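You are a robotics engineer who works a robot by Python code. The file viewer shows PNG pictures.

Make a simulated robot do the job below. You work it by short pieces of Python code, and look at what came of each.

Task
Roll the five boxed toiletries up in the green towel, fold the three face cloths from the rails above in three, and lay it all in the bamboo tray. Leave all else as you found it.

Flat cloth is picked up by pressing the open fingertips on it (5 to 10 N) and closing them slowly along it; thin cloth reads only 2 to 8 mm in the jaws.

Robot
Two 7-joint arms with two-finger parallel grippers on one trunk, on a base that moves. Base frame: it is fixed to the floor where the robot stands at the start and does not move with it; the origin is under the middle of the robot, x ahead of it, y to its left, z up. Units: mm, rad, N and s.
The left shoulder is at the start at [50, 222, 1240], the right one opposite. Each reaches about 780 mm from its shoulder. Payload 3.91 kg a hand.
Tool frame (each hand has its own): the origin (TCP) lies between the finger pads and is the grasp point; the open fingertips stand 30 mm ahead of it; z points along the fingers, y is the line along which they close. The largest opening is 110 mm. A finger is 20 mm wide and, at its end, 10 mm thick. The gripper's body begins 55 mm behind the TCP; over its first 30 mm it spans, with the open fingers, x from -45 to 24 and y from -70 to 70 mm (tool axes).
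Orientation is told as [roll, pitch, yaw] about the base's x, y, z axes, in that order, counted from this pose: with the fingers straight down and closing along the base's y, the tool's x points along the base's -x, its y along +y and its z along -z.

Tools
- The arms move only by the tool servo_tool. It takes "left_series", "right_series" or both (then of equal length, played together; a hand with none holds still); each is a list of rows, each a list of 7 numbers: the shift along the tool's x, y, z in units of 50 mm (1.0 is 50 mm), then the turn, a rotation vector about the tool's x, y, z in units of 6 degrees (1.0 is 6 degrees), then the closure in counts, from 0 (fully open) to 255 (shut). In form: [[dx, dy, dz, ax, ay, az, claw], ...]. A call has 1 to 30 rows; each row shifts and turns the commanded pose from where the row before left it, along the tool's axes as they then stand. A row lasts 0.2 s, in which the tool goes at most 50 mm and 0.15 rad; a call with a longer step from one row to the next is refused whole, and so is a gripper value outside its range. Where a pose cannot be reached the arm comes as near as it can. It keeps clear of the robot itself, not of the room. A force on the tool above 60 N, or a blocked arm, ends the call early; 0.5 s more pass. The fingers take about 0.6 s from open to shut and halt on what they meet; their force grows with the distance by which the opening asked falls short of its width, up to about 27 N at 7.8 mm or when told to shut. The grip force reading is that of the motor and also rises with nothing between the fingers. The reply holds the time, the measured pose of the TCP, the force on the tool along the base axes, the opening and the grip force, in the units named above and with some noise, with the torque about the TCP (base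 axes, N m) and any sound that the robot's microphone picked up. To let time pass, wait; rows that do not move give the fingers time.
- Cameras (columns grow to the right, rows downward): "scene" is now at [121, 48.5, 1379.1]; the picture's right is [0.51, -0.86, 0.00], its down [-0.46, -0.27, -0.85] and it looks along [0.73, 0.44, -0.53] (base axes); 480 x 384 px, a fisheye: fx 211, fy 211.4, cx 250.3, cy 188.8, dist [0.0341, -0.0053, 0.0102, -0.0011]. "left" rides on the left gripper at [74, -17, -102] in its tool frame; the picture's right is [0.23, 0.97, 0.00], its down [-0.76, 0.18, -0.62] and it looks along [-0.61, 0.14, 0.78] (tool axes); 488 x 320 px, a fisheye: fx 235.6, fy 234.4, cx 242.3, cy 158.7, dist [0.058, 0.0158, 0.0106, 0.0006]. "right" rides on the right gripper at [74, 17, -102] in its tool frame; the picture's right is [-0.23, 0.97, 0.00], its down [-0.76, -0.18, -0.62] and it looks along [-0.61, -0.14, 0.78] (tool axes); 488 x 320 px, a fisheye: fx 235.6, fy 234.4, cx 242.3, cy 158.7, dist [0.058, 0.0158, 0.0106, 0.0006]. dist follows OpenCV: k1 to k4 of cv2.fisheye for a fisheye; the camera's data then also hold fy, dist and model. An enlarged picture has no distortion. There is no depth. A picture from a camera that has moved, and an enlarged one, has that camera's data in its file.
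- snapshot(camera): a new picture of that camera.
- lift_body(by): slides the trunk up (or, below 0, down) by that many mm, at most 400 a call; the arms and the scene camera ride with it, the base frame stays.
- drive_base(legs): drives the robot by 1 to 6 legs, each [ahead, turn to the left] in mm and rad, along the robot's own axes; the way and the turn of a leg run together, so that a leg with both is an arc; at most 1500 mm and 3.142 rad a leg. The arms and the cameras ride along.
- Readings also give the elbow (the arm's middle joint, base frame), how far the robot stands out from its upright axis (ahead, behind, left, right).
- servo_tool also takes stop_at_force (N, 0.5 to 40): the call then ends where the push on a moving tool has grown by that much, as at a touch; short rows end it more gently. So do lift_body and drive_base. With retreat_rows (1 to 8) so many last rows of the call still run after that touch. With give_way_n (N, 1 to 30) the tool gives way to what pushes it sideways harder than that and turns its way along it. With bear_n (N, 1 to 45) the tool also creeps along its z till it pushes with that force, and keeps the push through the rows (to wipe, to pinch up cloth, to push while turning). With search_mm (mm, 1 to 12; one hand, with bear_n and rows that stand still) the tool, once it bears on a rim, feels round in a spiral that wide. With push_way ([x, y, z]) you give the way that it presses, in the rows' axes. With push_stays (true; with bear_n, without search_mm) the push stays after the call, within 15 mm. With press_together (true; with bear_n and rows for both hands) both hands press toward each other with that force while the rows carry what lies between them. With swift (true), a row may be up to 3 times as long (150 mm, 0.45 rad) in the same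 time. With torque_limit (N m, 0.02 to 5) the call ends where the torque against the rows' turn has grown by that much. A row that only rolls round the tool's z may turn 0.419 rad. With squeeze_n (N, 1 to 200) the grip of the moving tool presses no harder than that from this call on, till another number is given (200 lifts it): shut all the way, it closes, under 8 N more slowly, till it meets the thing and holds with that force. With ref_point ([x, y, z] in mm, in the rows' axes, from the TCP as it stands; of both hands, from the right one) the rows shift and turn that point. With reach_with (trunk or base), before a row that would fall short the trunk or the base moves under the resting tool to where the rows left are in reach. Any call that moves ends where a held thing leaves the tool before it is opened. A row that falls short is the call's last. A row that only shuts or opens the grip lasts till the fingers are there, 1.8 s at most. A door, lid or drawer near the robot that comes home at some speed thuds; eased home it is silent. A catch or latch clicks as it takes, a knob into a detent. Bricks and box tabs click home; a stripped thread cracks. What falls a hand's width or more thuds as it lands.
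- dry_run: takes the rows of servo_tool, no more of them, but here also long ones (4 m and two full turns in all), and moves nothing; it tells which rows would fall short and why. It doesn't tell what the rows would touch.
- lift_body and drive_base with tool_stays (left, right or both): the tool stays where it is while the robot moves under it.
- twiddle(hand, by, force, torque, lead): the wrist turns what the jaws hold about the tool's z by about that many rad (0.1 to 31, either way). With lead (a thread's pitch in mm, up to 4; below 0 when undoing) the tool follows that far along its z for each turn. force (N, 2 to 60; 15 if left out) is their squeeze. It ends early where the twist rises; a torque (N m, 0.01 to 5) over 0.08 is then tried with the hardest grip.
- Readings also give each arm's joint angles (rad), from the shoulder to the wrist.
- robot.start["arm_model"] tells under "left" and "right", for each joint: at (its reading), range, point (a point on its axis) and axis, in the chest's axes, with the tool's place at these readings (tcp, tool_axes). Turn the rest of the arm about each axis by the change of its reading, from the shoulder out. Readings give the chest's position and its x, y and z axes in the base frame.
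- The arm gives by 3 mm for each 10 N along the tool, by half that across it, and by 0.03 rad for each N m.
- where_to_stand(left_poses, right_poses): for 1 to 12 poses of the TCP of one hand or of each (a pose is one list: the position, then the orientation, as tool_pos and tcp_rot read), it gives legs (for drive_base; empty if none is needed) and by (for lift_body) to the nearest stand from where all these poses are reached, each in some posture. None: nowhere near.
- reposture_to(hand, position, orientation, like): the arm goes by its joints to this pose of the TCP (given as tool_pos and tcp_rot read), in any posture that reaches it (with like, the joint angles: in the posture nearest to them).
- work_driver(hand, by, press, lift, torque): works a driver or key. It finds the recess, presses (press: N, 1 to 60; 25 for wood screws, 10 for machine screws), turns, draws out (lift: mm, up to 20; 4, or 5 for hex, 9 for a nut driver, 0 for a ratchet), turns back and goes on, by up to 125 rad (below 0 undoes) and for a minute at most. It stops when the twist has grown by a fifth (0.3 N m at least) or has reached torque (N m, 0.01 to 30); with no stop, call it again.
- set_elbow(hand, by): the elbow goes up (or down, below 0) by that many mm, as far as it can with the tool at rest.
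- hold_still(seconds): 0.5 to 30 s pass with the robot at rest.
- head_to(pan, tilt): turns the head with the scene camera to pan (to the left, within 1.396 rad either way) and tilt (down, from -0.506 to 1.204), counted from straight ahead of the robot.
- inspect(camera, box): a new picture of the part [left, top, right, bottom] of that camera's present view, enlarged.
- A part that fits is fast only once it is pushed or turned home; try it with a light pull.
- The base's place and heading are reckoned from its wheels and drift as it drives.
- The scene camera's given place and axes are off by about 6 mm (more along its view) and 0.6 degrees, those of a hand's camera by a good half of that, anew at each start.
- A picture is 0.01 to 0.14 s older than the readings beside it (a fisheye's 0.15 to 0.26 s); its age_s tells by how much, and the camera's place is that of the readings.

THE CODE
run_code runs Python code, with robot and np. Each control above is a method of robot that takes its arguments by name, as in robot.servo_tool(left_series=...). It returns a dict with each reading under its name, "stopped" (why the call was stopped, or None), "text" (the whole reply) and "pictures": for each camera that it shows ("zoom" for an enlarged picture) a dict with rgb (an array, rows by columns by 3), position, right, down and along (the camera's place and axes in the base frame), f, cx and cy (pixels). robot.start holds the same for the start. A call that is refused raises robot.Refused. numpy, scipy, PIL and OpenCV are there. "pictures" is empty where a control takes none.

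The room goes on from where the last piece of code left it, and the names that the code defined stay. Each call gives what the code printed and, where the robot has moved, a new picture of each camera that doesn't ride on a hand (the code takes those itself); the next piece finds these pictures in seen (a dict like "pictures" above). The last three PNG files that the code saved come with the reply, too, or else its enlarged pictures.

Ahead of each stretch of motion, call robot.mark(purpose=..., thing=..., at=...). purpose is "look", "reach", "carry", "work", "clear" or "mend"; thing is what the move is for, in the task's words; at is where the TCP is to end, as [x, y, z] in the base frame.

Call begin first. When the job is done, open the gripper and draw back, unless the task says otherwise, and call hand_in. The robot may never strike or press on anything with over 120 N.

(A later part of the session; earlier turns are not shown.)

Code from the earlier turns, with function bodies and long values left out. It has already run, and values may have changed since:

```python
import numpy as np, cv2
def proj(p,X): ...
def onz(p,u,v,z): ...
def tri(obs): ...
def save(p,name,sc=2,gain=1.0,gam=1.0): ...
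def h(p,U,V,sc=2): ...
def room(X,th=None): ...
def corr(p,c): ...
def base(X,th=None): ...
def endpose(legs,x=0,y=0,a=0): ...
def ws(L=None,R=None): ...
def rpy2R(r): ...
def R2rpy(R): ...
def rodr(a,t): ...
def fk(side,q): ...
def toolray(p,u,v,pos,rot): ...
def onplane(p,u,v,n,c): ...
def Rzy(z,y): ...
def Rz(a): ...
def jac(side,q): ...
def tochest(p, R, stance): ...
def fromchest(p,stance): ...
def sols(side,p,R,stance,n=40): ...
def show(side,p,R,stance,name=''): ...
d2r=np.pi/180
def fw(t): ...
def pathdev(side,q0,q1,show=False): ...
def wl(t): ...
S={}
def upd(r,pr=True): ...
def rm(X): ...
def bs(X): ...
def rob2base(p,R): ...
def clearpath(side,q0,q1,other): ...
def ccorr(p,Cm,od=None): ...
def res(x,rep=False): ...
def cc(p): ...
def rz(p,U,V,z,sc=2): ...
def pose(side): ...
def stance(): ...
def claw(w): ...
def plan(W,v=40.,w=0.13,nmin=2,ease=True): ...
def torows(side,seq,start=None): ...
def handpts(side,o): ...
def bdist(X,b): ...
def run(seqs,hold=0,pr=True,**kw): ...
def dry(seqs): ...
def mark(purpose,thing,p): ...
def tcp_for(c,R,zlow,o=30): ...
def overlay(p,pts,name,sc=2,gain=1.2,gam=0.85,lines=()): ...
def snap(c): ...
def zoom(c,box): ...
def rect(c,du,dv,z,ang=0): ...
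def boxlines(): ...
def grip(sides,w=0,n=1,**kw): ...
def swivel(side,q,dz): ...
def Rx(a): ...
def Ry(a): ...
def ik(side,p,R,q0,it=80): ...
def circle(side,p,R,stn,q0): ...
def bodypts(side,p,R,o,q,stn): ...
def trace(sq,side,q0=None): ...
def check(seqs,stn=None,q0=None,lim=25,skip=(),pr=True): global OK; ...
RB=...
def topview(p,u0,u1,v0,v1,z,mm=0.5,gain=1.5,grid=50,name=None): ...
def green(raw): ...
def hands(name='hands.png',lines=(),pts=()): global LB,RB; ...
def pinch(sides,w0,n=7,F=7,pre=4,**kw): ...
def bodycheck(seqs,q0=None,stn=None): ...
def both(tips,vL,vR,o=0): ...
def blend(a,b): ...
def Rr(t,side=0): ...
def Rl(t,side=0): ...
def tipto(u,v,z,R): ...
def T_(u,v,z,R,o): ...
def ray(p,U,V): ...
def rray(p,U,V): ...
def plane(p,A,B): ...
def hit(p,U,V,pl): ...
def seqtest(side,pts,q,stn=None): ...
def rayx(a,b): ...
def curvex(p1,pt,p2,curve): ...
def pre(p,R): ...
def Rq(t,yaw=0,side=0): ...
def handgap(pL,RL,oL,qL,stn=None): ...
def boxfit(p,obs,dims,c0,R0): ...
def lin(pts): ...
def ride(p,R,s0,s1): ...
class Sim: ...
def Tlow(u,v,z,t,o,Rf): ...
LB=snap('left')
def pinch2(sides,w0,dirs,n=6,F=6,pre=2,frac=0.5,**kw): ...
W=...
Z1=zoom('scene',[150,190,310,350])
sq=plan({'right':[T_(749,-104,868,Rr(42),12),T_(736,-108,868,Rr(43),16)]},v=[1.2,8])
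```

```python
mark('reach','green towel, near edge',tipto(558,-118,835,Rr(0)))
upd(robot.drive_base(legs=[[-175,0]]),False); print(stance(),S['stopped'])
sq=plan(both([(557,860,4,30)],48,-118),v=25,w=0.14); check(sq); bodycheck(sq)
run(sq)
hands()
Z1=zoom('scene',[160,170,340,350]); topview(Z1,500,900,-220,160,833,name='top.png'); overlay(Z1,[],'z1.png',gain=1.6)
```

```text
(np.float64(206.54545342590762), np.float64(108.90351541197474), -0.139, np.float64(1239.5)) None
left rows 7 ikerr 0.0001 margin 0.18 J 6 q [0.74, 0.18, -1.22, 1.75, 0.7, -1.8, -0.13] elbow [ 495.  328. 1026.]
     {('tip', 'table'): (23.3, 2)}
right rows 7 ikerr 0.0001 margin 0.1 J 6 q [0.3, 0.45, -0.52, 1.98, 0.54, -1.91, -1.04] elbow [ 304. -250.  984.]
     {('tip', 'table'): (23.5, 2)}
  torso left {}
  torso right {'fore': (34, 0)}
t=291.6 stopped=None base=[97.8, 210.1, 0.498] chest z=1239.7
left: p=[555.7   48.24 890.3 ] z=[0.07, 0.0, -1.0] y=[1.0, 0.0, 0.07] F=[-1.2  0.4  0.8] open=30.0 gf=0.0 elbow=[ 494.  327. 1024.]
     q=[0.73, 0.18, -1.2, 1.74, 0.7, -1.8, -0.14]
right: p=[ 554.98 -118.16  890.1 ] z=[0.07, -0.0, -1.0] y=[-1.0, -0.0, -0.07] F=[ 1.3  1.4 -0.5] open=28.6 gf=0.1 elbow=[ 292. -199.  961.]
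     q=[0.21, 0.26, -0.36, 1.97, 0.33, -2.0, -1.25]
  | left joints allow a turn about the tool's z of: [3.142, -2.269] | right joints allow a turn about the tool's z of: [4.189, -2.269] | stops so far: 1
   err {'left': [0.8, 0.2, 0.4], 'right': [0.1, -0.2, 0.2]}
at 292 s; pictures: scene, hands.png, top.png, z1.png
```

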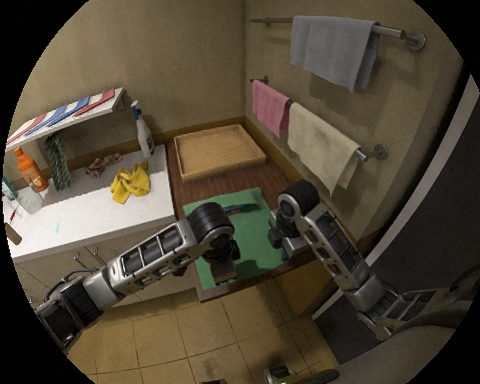

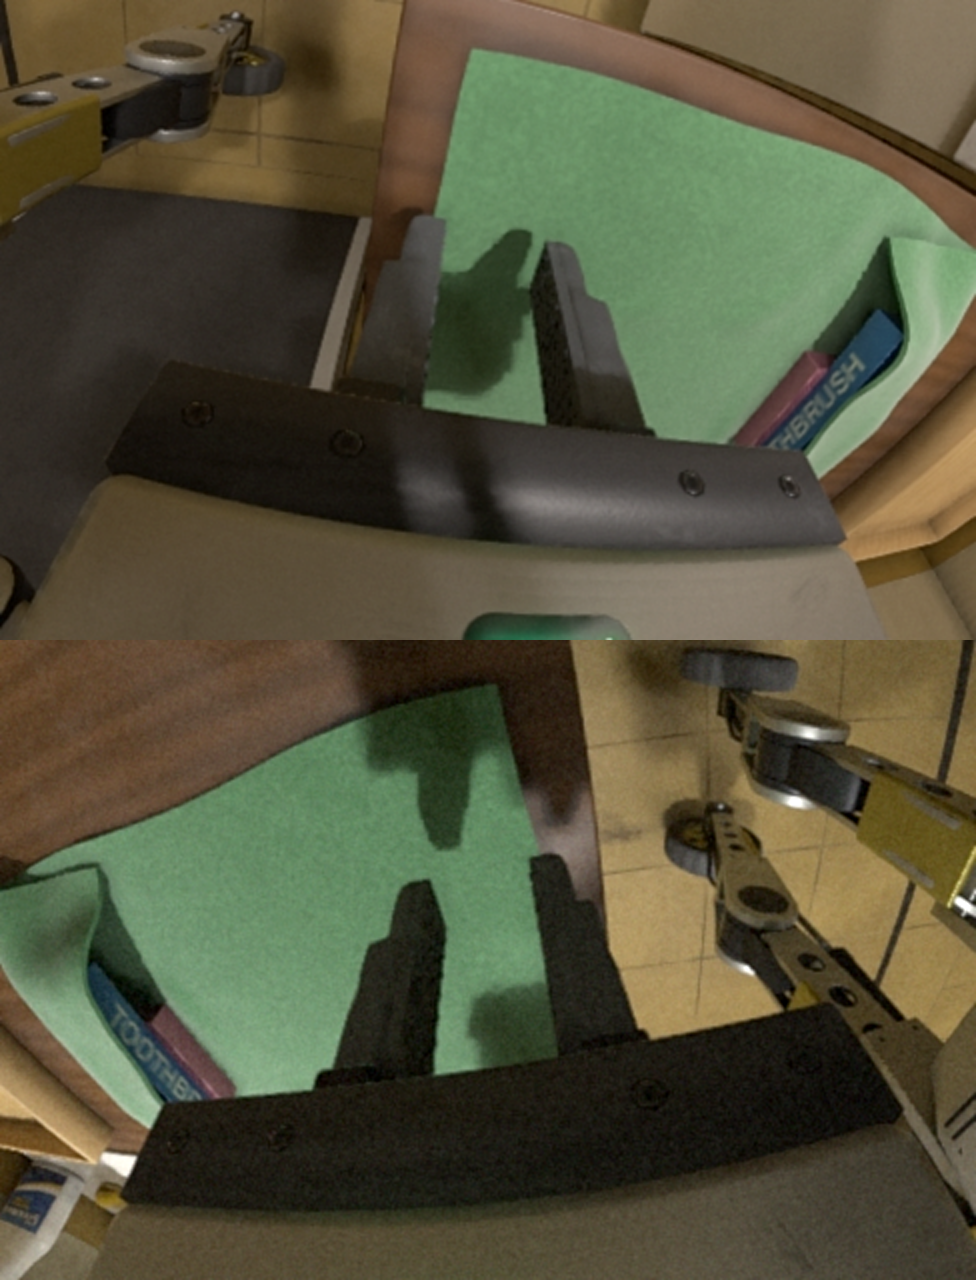

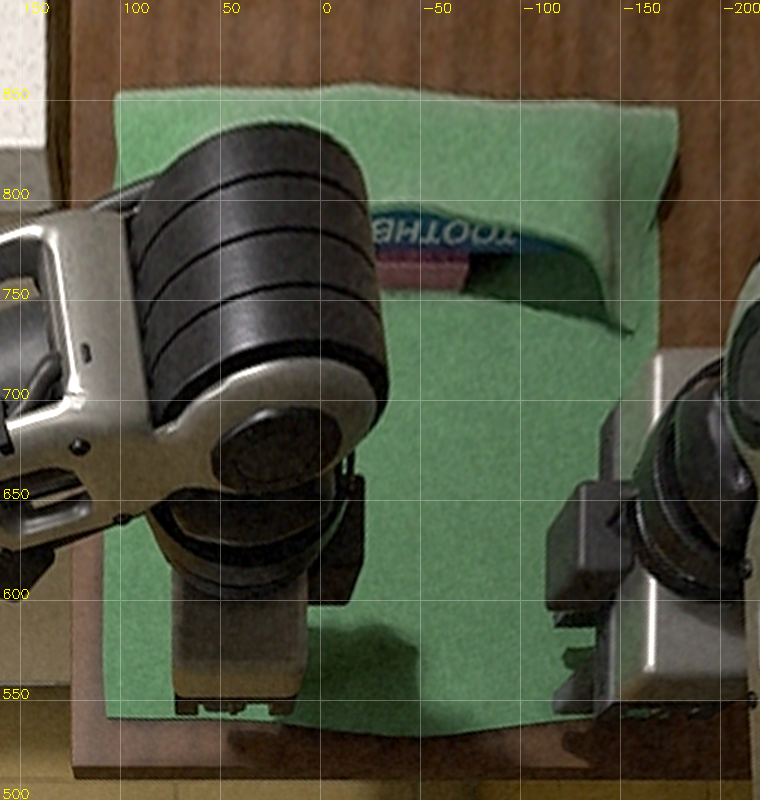

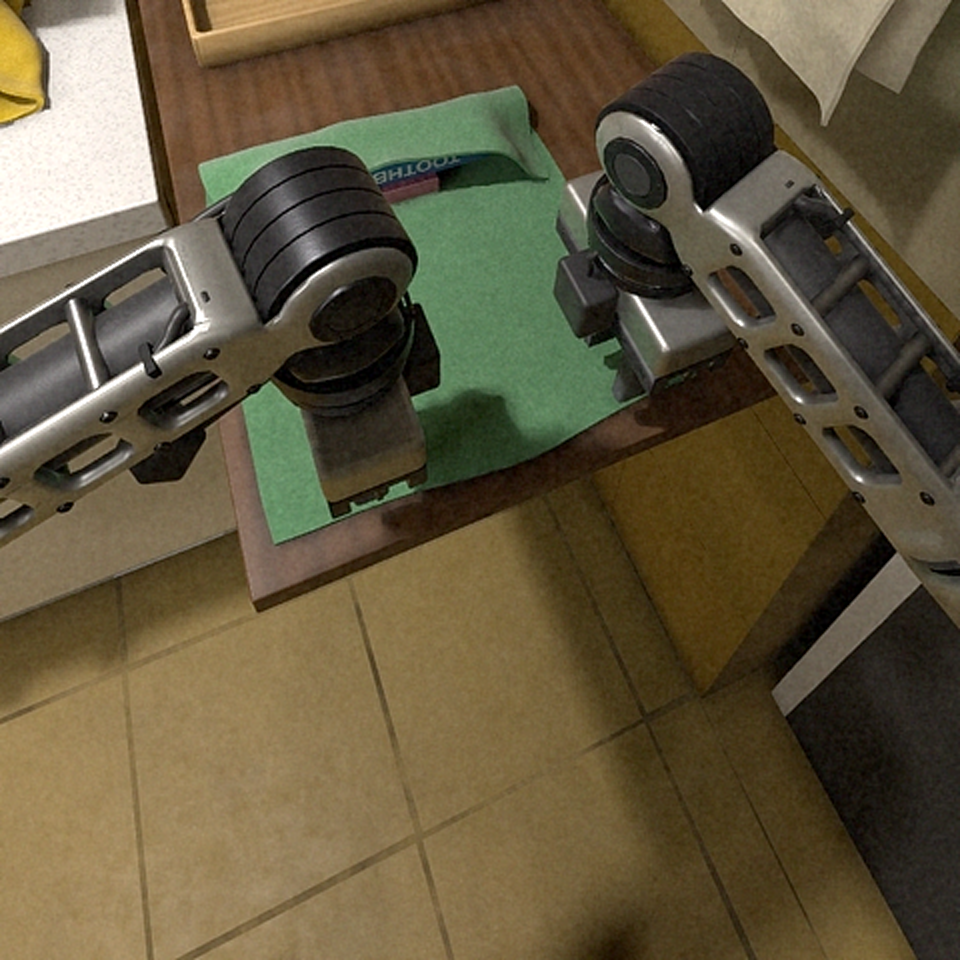

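```python
print('L',[rz(LB,U,V,833) for U,V in [(471,50),(452,150),(437,214)]],'R',[rz(RB,U,V-640,833) for U,V in [(497,685),(518,780),(535,855)]])
Z3=zoom('scene',[215,178,285,228]); overlay(Z3,[],'z3.png',gain=1.8)
Z2=zoom('left',[370,100,488,240]); overlay(Z2,[],'z2.png',gain=1.8)
Z4=zoom('right',[0,100,130,250]); overlay(Z4,[],'z4.png',gain=1.8)
```

```text
L [array([540.65, 104.58, 833.  ]), array([541.45,  70.04, 833.  ]), array([540.72,  44.65, 833.  ])] R [array([ 540.58, -176.92,  833.  ]), array([ 540.5 , -144.69,  833.  ]), array([ 539.89, -115.62,  833.  ])]
at 292 s; pictures: z3.png, z2.png, z4.png
```

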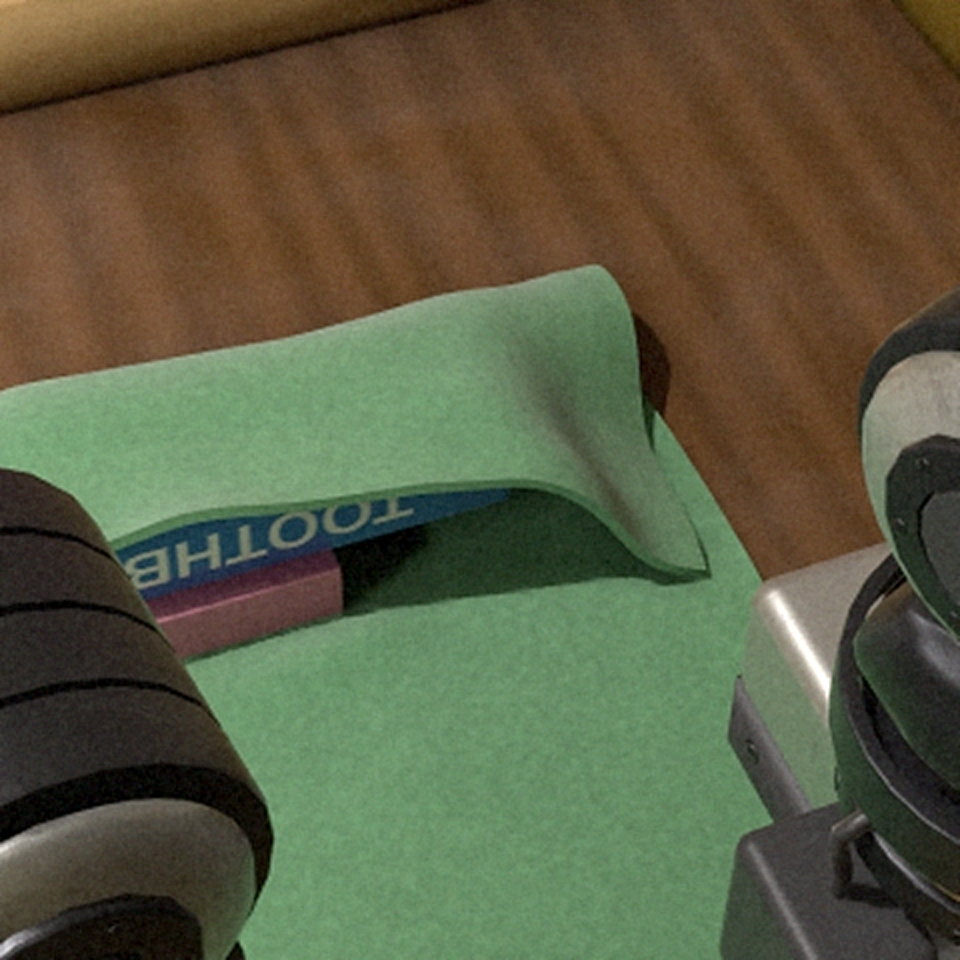

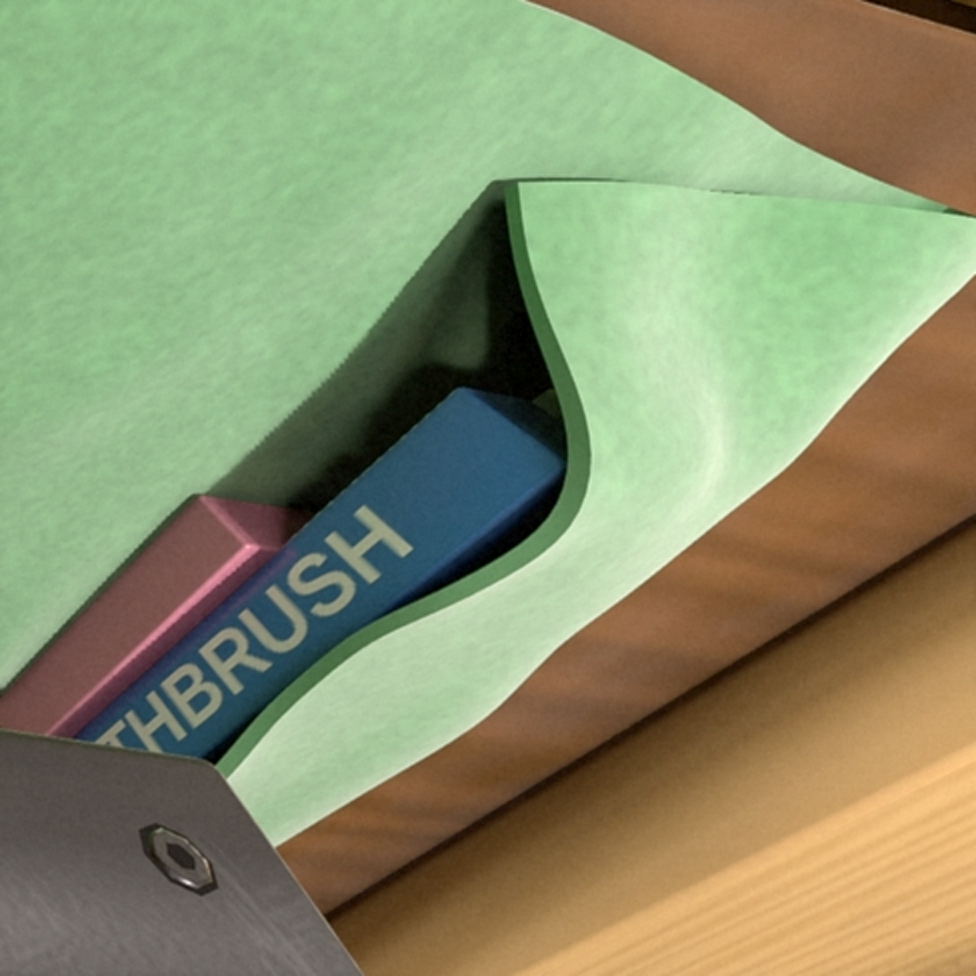

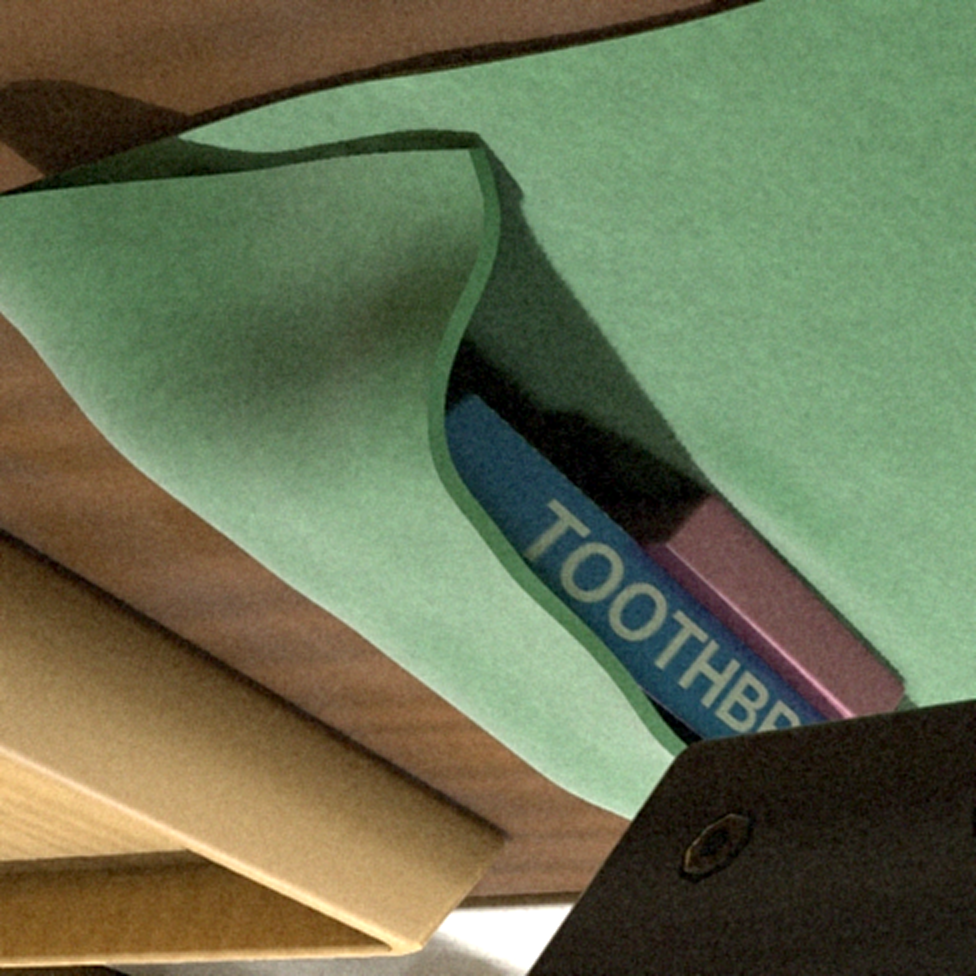

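```python
print('cap',rz(Z3,343,612,833),rz(Z2,197,497,833),rz(Z4,712,497,833),'brush ends',rz(Z2,460,390,847),rz(Z4,472,395,847))
cv=[(118,540),(200,510),(330,497),(450,483),(540,485),(600,520),(660,565),(707,570)]
for pt in [(480,150),(490,250),(440,380),(455,490),(540,590),(640,690)]: print(curvex(Z4,pt,Z3,cv))
print('far bulge',[rz(Z3,U,V,858) for U,V in [(0,390),(250,343),(450,293),(600,266)]])
sq=plan({'left':[T_(560.5,48,835,Rl(0),30)],'right':[T_(560,-118,835,Rr(0),30)]},v=12); check(sq)
run(sq,pr=True)
mark('work','green towel, pinching the near edge',tipto(572,-118,833,Rr(0)))
pinch2(['left','right'],30,{'left':(1,0,0),'right':(1,0,0)},n=6,frac=0.4)
hands()
```

```text
cap [753.92 -70.52 833.  ] [754.41   6.49 833.  ] [760.42 -68.74 833.  ] brush ends [766.45  50.28 847.  ] [ 769.99 -114.66  847.  ]
(array([ 765.26, -151.99,  812.76]), np.float64(0.0019461606992064097))
(array([ 746.92, -140.26,  838.83]), np.float64(0.04352311934424652))
(array([ 757.02, -123.3 ,  855.26]), np.float64(2.5397058643987624))
(array([ 736.96, -114.27,  878.7 ]), np.float64(2.4514545956113816))
(array([ 695.5 , -112.88,  904.58]), np.float64(0.05307087855414686))
(array([753.52, -55.37, 878.22]), np.float64(0.04546313977227396))
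far bulge [array([832.37,  -9.74, 858.  ]), array([825.39, -72.42, 858.  ]), array([ 823.92, -125.96,  858.  ]), array([ 819.08, -165.87,  858.  ])]
left rows 4 ikerr 0.0 margin 0.21 J 6 q [0.71, 0.17, -1.2, 1.64, 0.73, -1.74, -0.2] elbow [ 490.  326. 1021.]
     {('tip', 'table'): (5.0, 3)}
right rows 4 ikerr 0.0001 margin 0.1 J 6 q [0.32, 0.41, -0.54, 1.85, 0.53, -1.89, -1.08] elbow [ 309. -241.  982.]
     {('tip', 'table'): (5.0, 3)}
t=292.7 stopped=None base=[97.8, 210.1, 0.498] chest z=1239.7
left: p=[560.78  47.68 864.1 ] z=[-0.0, -0.0, -1.0] y=[1.0, 0.0, -0.0] F=[0.12 0.16 1.7 ] open=30.0 gf=0.2 elbow=[ 489.  326. 1020.]
     q=[0.71, 0.17, -1.2, 1.64, 0.73, -1.74, -0.2]
right: p=[ 560.1 -117.5  865.1] z=[0.0, 0.0, -1.0] y=[-1.0, 0.0, -0.0] F=[-0.48  0.36 -0.1 ] open=28.6 gf=0.2 elbow=[ 297. -195.  961.]
     q=[0.23, 0.25, -0.37, 1.85, 0.34, -1.96, -1.25]
  | left joints allow a turn about the tool's z of: [3.142, -2.443] | right joints allow a turn about the tool's z of: [4.538, -2.269] | stops so far: 1
   err {'left': [0.3, -0.3, -0.9], 'right': [0.1, 0.5, 0.1]}
t=294.9 stopped=None base=[97.8, 210.1, 0.498] chest z=1239.7
left: p=[570.54  47.87 861.4 ] z=[0.0, -0.01, -1.0] y=[1.0, -0.0, 0.0] F=[-2.88  0.16  6.4 ] open=3.2 gf=26.9 elbow=[ 492.  325. 1023.]
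     q=[0.72, 0.17, -1.19, 1.6, 0.74, -1.72, -0.23]
right: p=[ 569.96 -117.51  862.8 ] z=[0.0, 0.0, -1.0] y=[-1.0, 0.0, -0.0] F=[-3.52  0.14  5.2 ] open=4.9 gf=3.1 elbow=[ 306. -194.  963.]
     q=[0.26, 0.24, -0.38, 1.8, 0.34, -1.95, -1.26]
  | left joints allow a turn about the tool's z of: [2.967, -2.443] | right joints allow a turn about the tool's z of: [1.222, -2.269] | stops so far: 1
at 295 s; pictures: scene, hands.png
```

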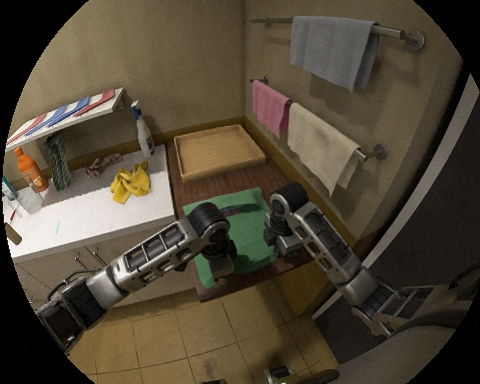

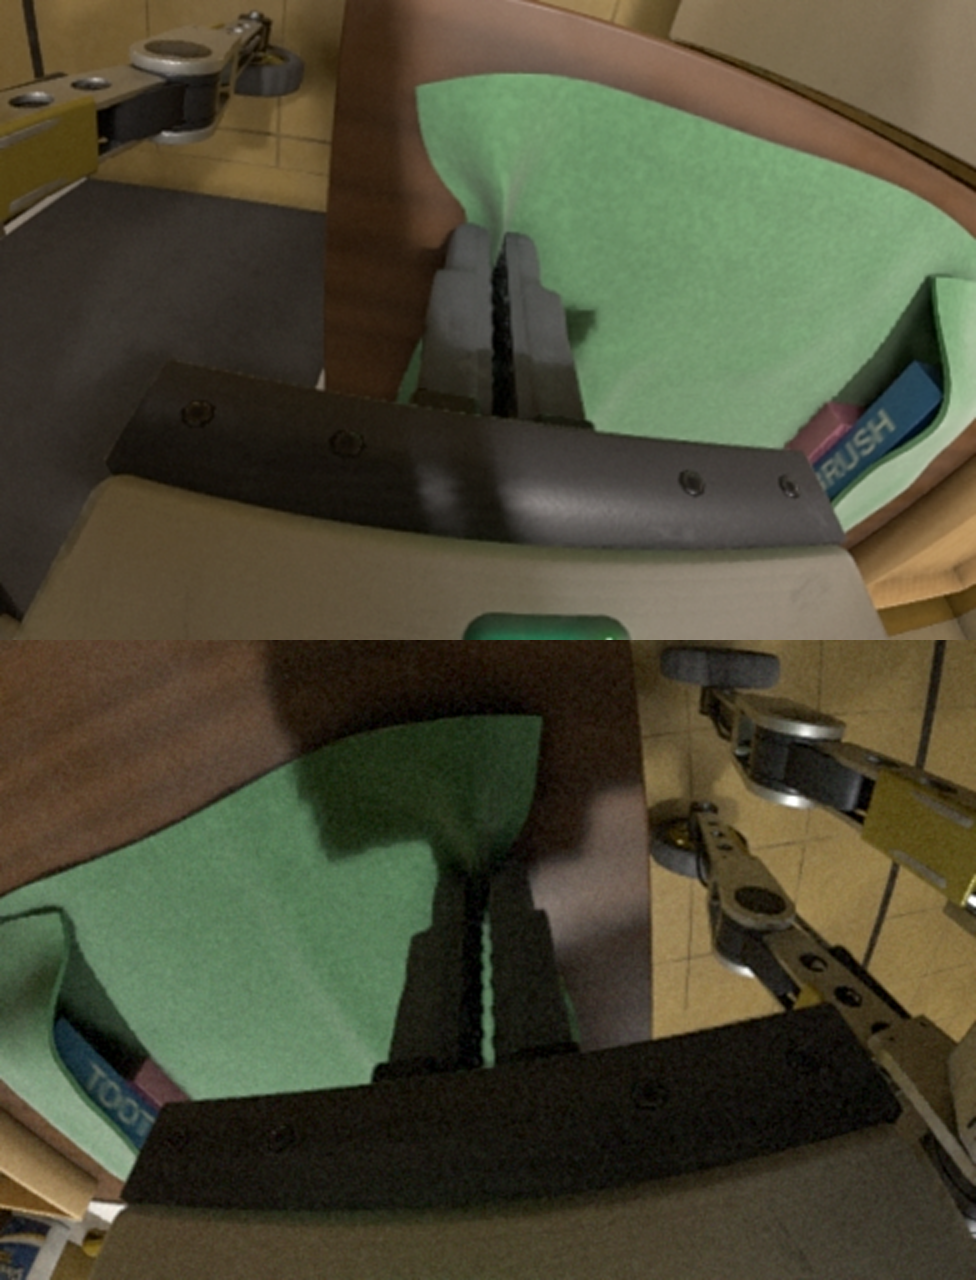

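```python
pts=[(575,862,10)]
for a,t in [(160,22),(140,32),(120,38),(100,42)]: pts.append((753+178*np.cos(a*d2r),834+178*np.sin(a*d2r),t))
for a,t,r_ in [(80,44,136),(60,42,134),(40,40,133),(20,37,131)]: pts.append((754+r_*np.cos(a*d2r),875+r_*np.sin(a*d2r),t))
pts+=[(884,888,35),(882,868,33)]
print(np.round(pts))
sq=plan(both(pts,47,-117),v=[14]+[34]*8+[24,14],w=0.12); check(sq); bodycheck(sq)
dry({k:v[:30] for k,v in sq.items()})
```

```text
[[ 575.  862.   10.]
 [ 586.  895.   22.]
 [ 617.  948.   32.]
 [ 664.  988.   38.]
 [ 722. 1009.   42.]
 [ 778. 1009.   44.]
 [ 821.  991.   42.]
 [ 856.  960.   40.]
 [ 877.  920.   37.]
 [ 884.  888.   35.]
 [ 882.  868.   33.]]
left rows 20 ikerr 0.0001 margin 0.1 J 6 q [1.14, -0.16, -1.2, 0.43, 0.55, -0.95, -0.66] elbow [ 541.  218. 1125.]
     {('tip', 'table'): (6.3, 0)}
right rows 20 ikerr 0.0001 margin 0.1 J 6 q [0.97, -0.01, -0.47, 0.59, 0.3, -0.94, -1.43] elbow [ 477. -143. 1087.]
     {('tip', 'table'): (7.3, 0), ('cam', 'cream'): (23.0, 8)}
  torso left {}
  torso right {}
dry: every row is in reach
at 295 s; pictures: scene
```

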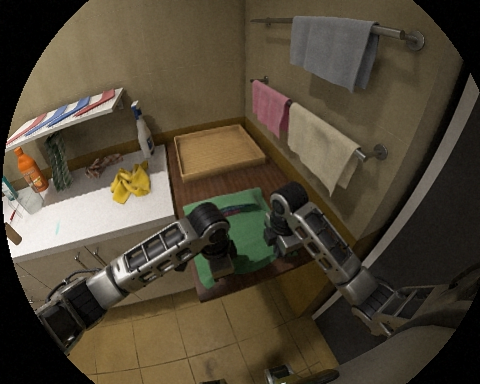

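```python
p1=[(574,858,13),(586,895,30),(617,948,40),(664,988,44),(722,1009,45)]
sq=plan(both(p1,47,-117),v=[14,30,34,34,34],w=0.13); check(sq); bodycheck(sq); trace(sq,'right')
mark('work','green towel, rolling the near edge over',tipto(882,-117,868,Rr(33))); run(sq)
hands()
Z1=zoom('scene',[170,140,330,300]); overlay(Z1,[],'z1.png',gain=1.6)
```

```text
left rows 11 ikerr 0.0 margin 0.1 J 6 q [1.07, 0.22, -1.29, 1.78, 0.32, -1.75, -0.16] elbow [ 552.  329. 1104.]
     {('tip', 'table'): (6.9, 0)}
right rows 11 ikerr 0.0 margin 0.1 J 6 q [0.47, 0.27, -0.38, 1.99, 0.22, -1.55, -1.22] elbow [ 356. -211.  990.]
     {('tip', 'table'): (7.9, 0), ('cam', 'cream'): (23.0, 8)}
  torso left {}
  torso right {}
[ 569. -117.  868.] [0.25, 0.29, -0.41, 1.86, 0.37, -1.91, -1.21] [ 300. -207.  966.] 0.0
[ 568. -117.  880.] [0.21, 0.31, -0.41, 1.96, 0.34, -1.85, -1.2] [ 285. -213.  964.] 0.0
[ 567. -117.  893.] [0.15, 0.34, -0.4, 2.06, 0.3, -1.77, -1.19] [ 269. -218.  963.] 0.0
[ 569. -117.  906.] [0.09, 0.37, -0.39, 2.15, 0.25, -1.68, -1.17] [ 252. -224.  962.] 0.0
[ 572. -117.  924.] [0.05, 0.39, -0.38, 2.23, 0.2, -1.59, -1.16] [ 239. -228.  963.] 0.0
[ 587. -117.  955.] [0.09, 0.39, -0.37, 2.27, 0.18, -1.57, -1.16] [ 249. -229.  964.] 0.0
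[ 608. -117.  983.] [0.16, 0.37, -0.37, 2.26, 0.18, -1.57, -1.17] [ 269. -227.  966.] 0.0
[ 635. -117. 1005.] [0.26, 0.34, -0.37, 2.21, 0.19, -1.58, -1.18] [ 298. -223.  971.] 0.0
[ 664. -117. 1019.] [0.36, 0.31, -0.37, 2.12, 0.21, -1.58, -1.2] [ 326. -218.  979.] 0.0
[ 689. -117. 1028.] [0.43, 0.28, -0.38, 2.04, 0.21, -1.56, -1.22] [ 347. -213.  986.] 0.0
[ 701. -117. 1030.] [0.47, 0.27, -0.38, 1.99, 0.22, -1.55, -1.22] [ 356. -211.  990.] 0.0
t=297.6 stopped=None base=[97.8, 210.1, 0.498] chest z=1239.1
left: p=[ 702.38   46.55 1027.6 ] z=[0.7, 0.01, -0.71] y=[0.71, -0.0, 0.7] F=[ 0.26 -1.82 -3.2 ] open=3.0 gf=26.9 elbow=[ 549.  326. 1098.]
     q=[1.05, 0.2, -1.26, 1.77, 0.3, -1.76, -0.19]
right: p=[ 701.94 -117.31 1026.3 ] z=[0.71, 0.0, -0.71] y=[-0.71, 0.0, -0.71] F=[ 0.12  2.66 -2.7 ] open=3.2 gf=27.2 elbow=[ 355. -203.  986.]
     q=[0.45, 0.24, -0.35, 1.99, 0.2, -1.55, -1.25]
  | left joints allow a turn about the tool's z of: [3.665, -2.793] | right joints allow a turn about the tool's z of: [1.047, -3.316] | stops so far: 1
   err {'left': [1.6, -0.4, -2.6], 'right': [1.2, -0.3, -3.9]}
at 299 s; pictures: scene, hands.png, z1.png
```

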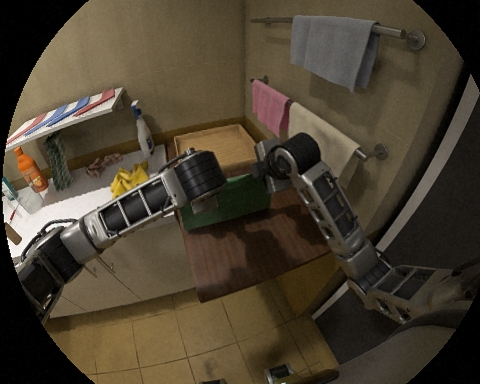

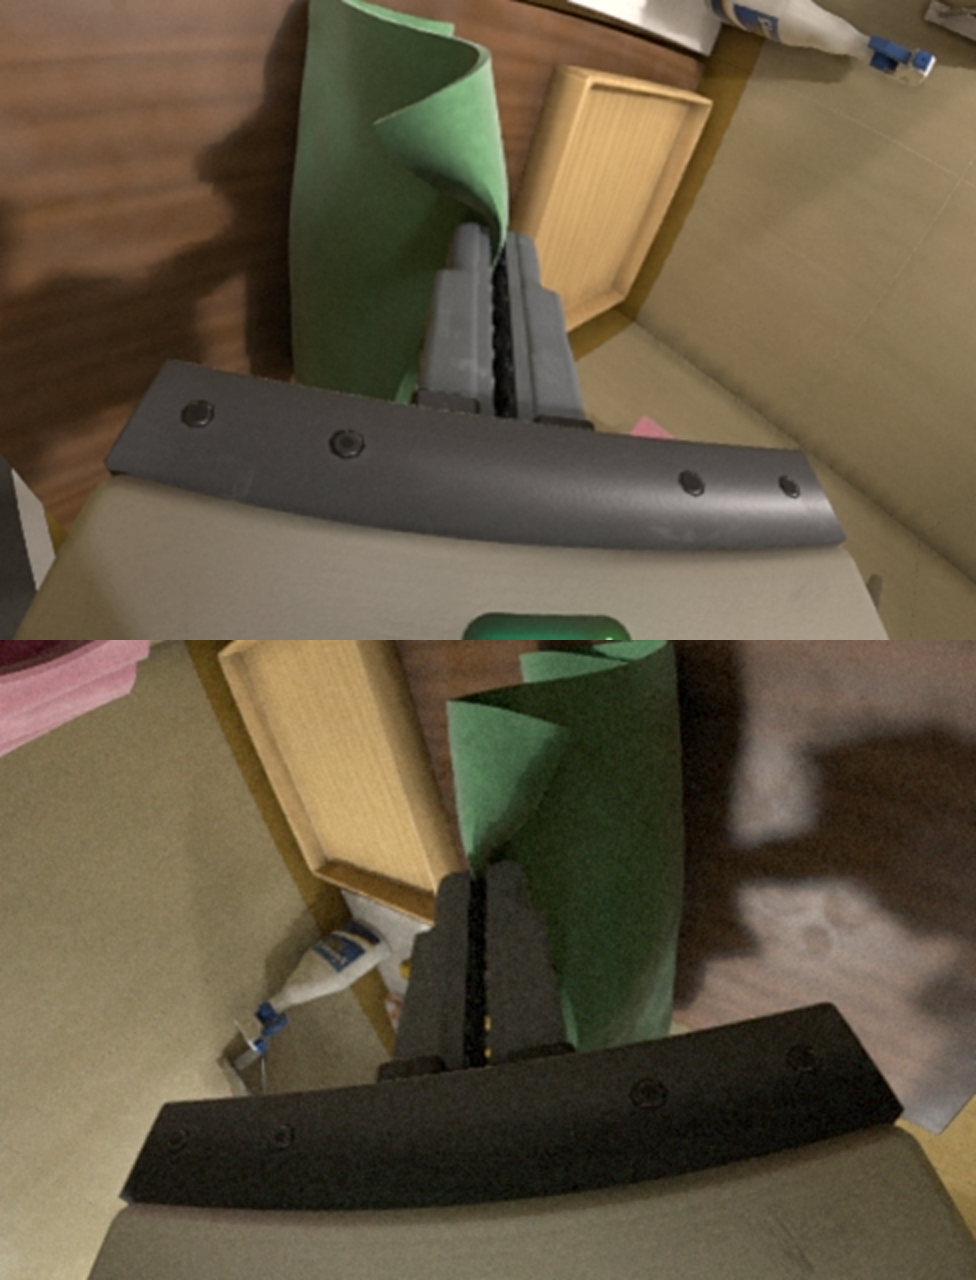

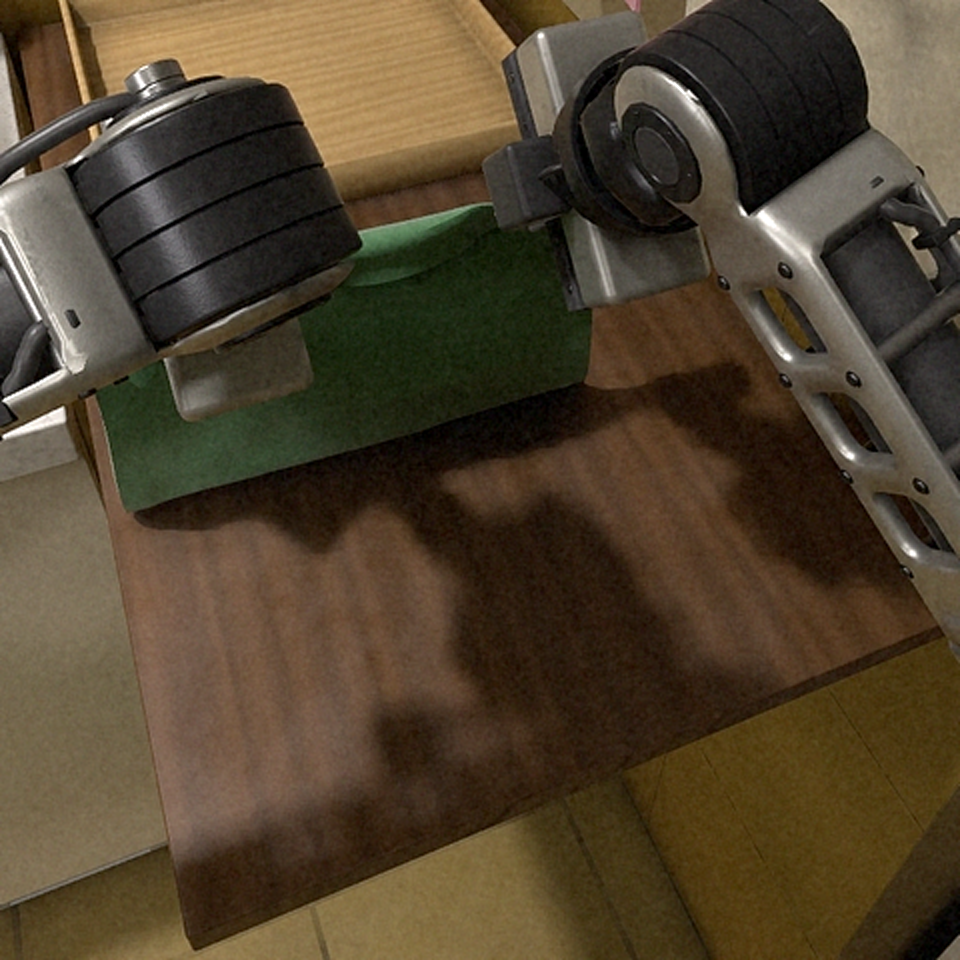

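```python
print('bottom',[rz(Z1,U,V,838) for U,V in [(128,513),(250,474),(400,437),(585,381)]])
print('L sil',[rz(LB,U,V,843) for U,V in [(310,5),(292,200),(295,370)]],'R sil',[rz(RB,U,V-640,843) for U,V in [(672,650),(682,850),(672,1030)]])
```

```text
bottom [array([740.56, 112.73, 838.  ]), array([741.82,  42.97, 838.  ]), array([735.49, -46.62, 838.  ]), array([ 734.9, -169.3,  838. ])]
L sil [array([736.37, 102.12, 843.  ]), array([732.15, -10.98, 843.  ]), array([ 730.78, -157.6 ,  843.  ])] R sil [array([ 731.95, -167.77,  843.  ]), array([732.4 , -51.88, 843.  ]), array([736.35, 115.07, 843.  ])]
at 299 s; pictures: none, as the robot has not moved
```

```python
p2=[(754+r_*np.cos(a*d2r),875+r_*np.sin(a*d2r),t) for a,t,r_ in [(88,45,141),(70,44,141),(52,42,140),(34,40,138),(18,37,136)]]+[(887,892,35),(885,871,33)]
sq=plan(both(p2,47,-117),v=[22,30,30,30,28,22,14],w=0.12); check(sq)
if OK: run(sq)
hands()
Z1=zoom('scene',[180,150,300,270]); overlay(Z1,[],'z1.png',gain=1.6)
```

```text
left rows 12 ikerr 0.0001 margin 0.24 J 2 q [1.14, -0.17, -1.17, 0.42, 0.53, -0.96, -0.68] elbow [ 542.  216. 1125.]
     {}
right rows 12 ikerr 0.0001 margin 0.37 J 2 q [0.98, -0.03, -0.41, 0.58, 0.25, -0.95, -1.45] elbow [ 479. -139. 1088.]
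     {('cam', 'cream'): (22.6, 0)}
t=301.6 stopped=None base=[97.8, 210.1, 0.498] chest z=1239.7
left: p=[869.38  46.64 896.5 ] z=[0.55, 0.0, -0.83] y=[0.83, -0.0, 0.55] F=[-1.22 -1.46  0.1 ] open=3.0 gf=27.3 elbow=[ 541.  215. 1125.]
     q=[1.14, -0.18, -1.15, 0.41, 0.5, -0.95, -0.68]
right: p=[ 869.44 -118.22  896.4 ] z=[0.54, -0.0, -0.84] y=[-0.84, -0.01, -0.54] F=[ 1.46  0.28 -0.4 ] open=3.2 gf=26.7 elbow=[ 481. -139. 1090.]
     q=[0.98, -0.03, -0.41, 0.57, 0.26, -0.95, -1.45]
  | left joints allow a turn about the tool's z of: [2.443, -3.84] | right joints allow a turn about the tool's z of: [4.887, -1.745] | stops so far: 1
   err {'left': [0.7, -0.4, 0.3], 'right': [0.8, -1.2, 0.2]}
at 302 s; pictures: scene, hands.png, z1.png
```

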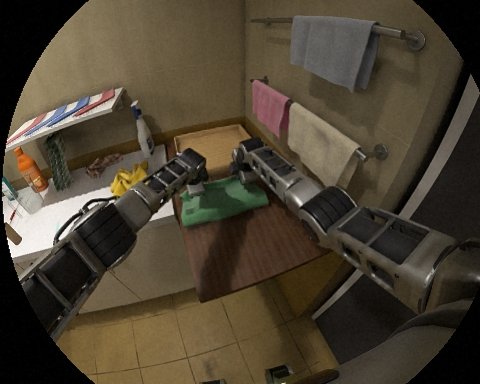

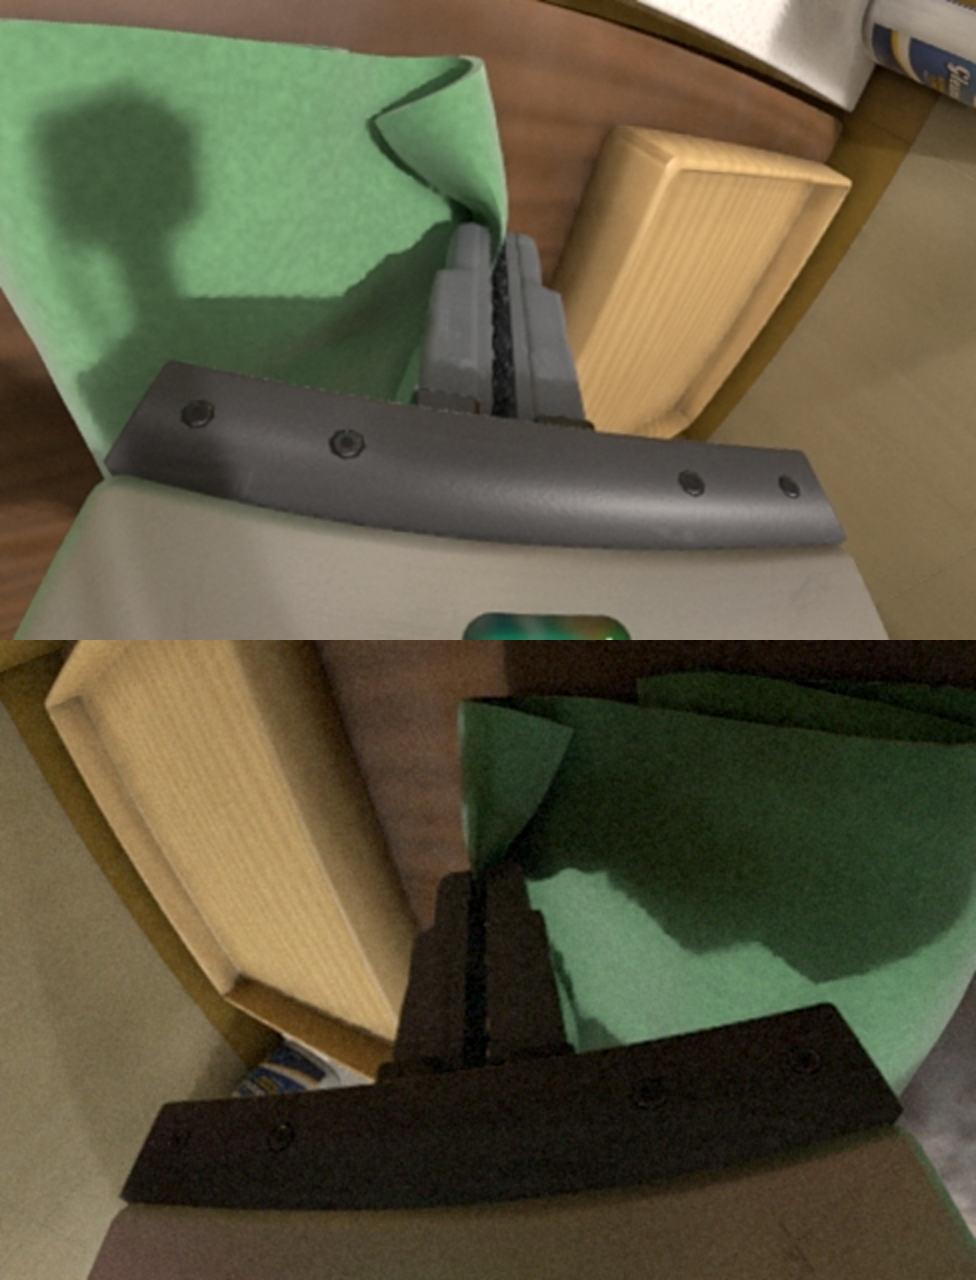

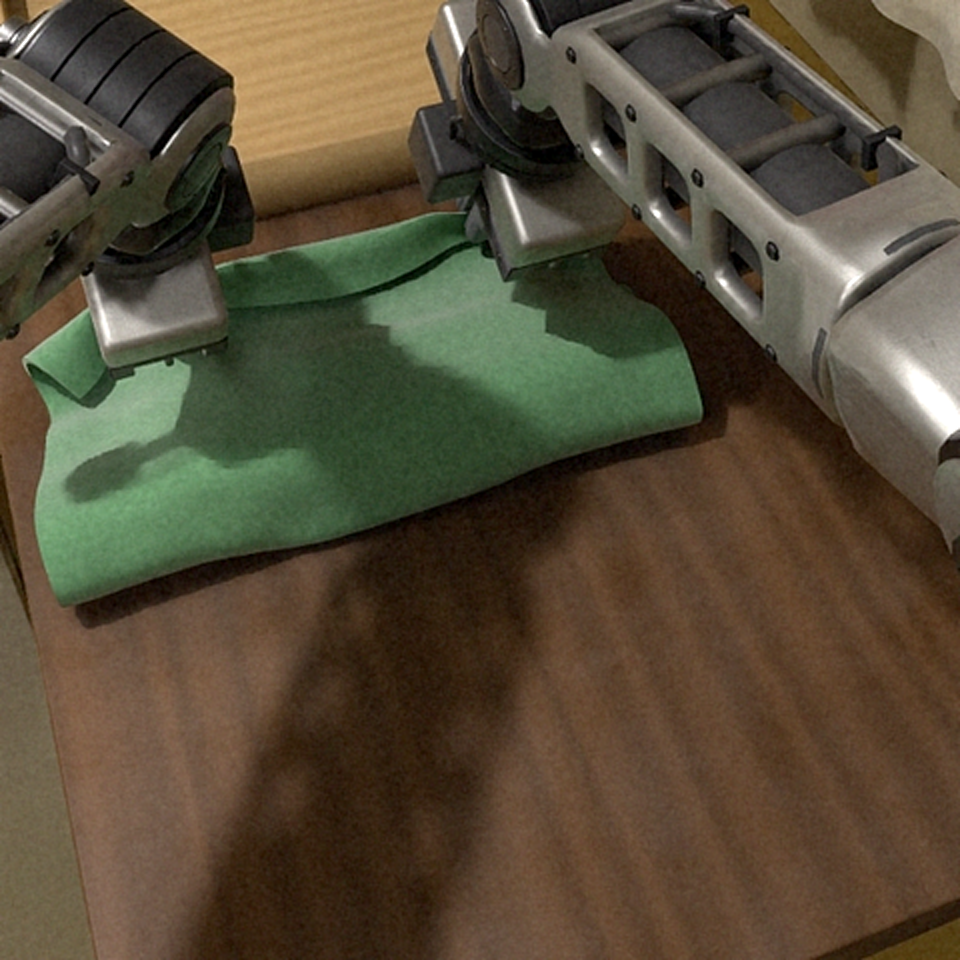

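```python
print('near',[rz(Z1,U,V,843) for U,V in [(63,606),(200,565),(350,533),(520,472),(702,419)]])
print('L sil',[rz(LB,U,V,868) for U,V in [(2,290),(60,400),(100,470)]],'R sil',[rz(RB,U,V-640,868) for U,V in [(972,965),(935,1020),(900,1095)]])
print('R inner bulge',rz(RB,640,680-640,852))
```

```text
near [array([749.51, 111.06, 843.  ]), array([749.43,  56.17, 843.  ]), array([742.74,  -5.17, 843.  ]), array([747.76, -82.63, 843.  ]), array([ 746.78, -169.2 ,  843.  ])]
L sil [array([754.38,  57.11, 868.  ]), array([755.16,  20.3 , 868.  ]), array([754.72, -13.58, 868.  ])] R sil [array([ 751.21, -119.99,  868.  ]), array([ 753.07, -101.18,  868.  ]), array([750.48, -69.27, 868.  ])]
R inner bulge [ 835.73 -175.8   852.  ]
at 302 s; pictures: none, as the robot has not moved
```

```python
sq=plan(both([(884,872,33,18),(884,880,34,32),(868,915,38,36),(800,950,42,36),(720,965,42,36)],47,-117),v=[1.2,6,22,36,40],w=0.12); check(sq)
if OK:
    mark('clear','green towel',sq['right'][-1][0]); run(sq)
hands()
Z1=zoom('scene',[180,150,300,270]); overlay(Z1,[],'z1.png',gain=1.6)
```

```text
left rows 11 ikerr 0.0 margin 0.23 J 2 q [0.97, 0.21, -1.27, 1.72, 0.26, -1.69, -0.2] elbow [ 537.  329. 1077.]
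     {}
right rows 11 ikerr 0.0001 margin 0.37 J 2 q [0.4, 0.26, -0.38, 1.93, 0.19, -1.48, -1.24] elbow [ 341. -205.  980.]
     {('cam', 'cream'): (23.0, 6)}
t=304.4 stopped=None base=[97.8, 210.1, 0.498] chest z=1239.1
left: p=[699.88  48.05 987.5 ] z=[0.67, 0.0, -0.74] y=[0.74, -0.0, 0.67] F=[ 2.46 -0.22 -0.6 ] open=36.5 gf=0.1 elbow=[ 539.  331. 1080.]
     q=[0.98, 0.22, -1.28, 1.73, 0.28, -1.68, -0.18]
right: p=[ 699.4  -115.53  986.1 ] z=[0.67, -0.0, -0.74] y=[-0.74, 0.0, -0.67] F=[ 0.48  0.14 -2.8 ] open=36.2 gf=0.0 elbow=[ 339. -198.  976.]
     q=[0.39, 0.23, -0.36, 1.93, 0.17, -1.48, -1.26]
  | left joints allow a turn about the tool's z of: [3.665, -2.618] | right joints allow a turn about the tool's z of: [1.047, -3.316] | stops so far: 1
   err {'left': [-0.1, 1.1, 0.2], 'right': [-0.5, 1.5, -1.2]}
at 304 s; pictures: scene, hands.png, z1.png
```

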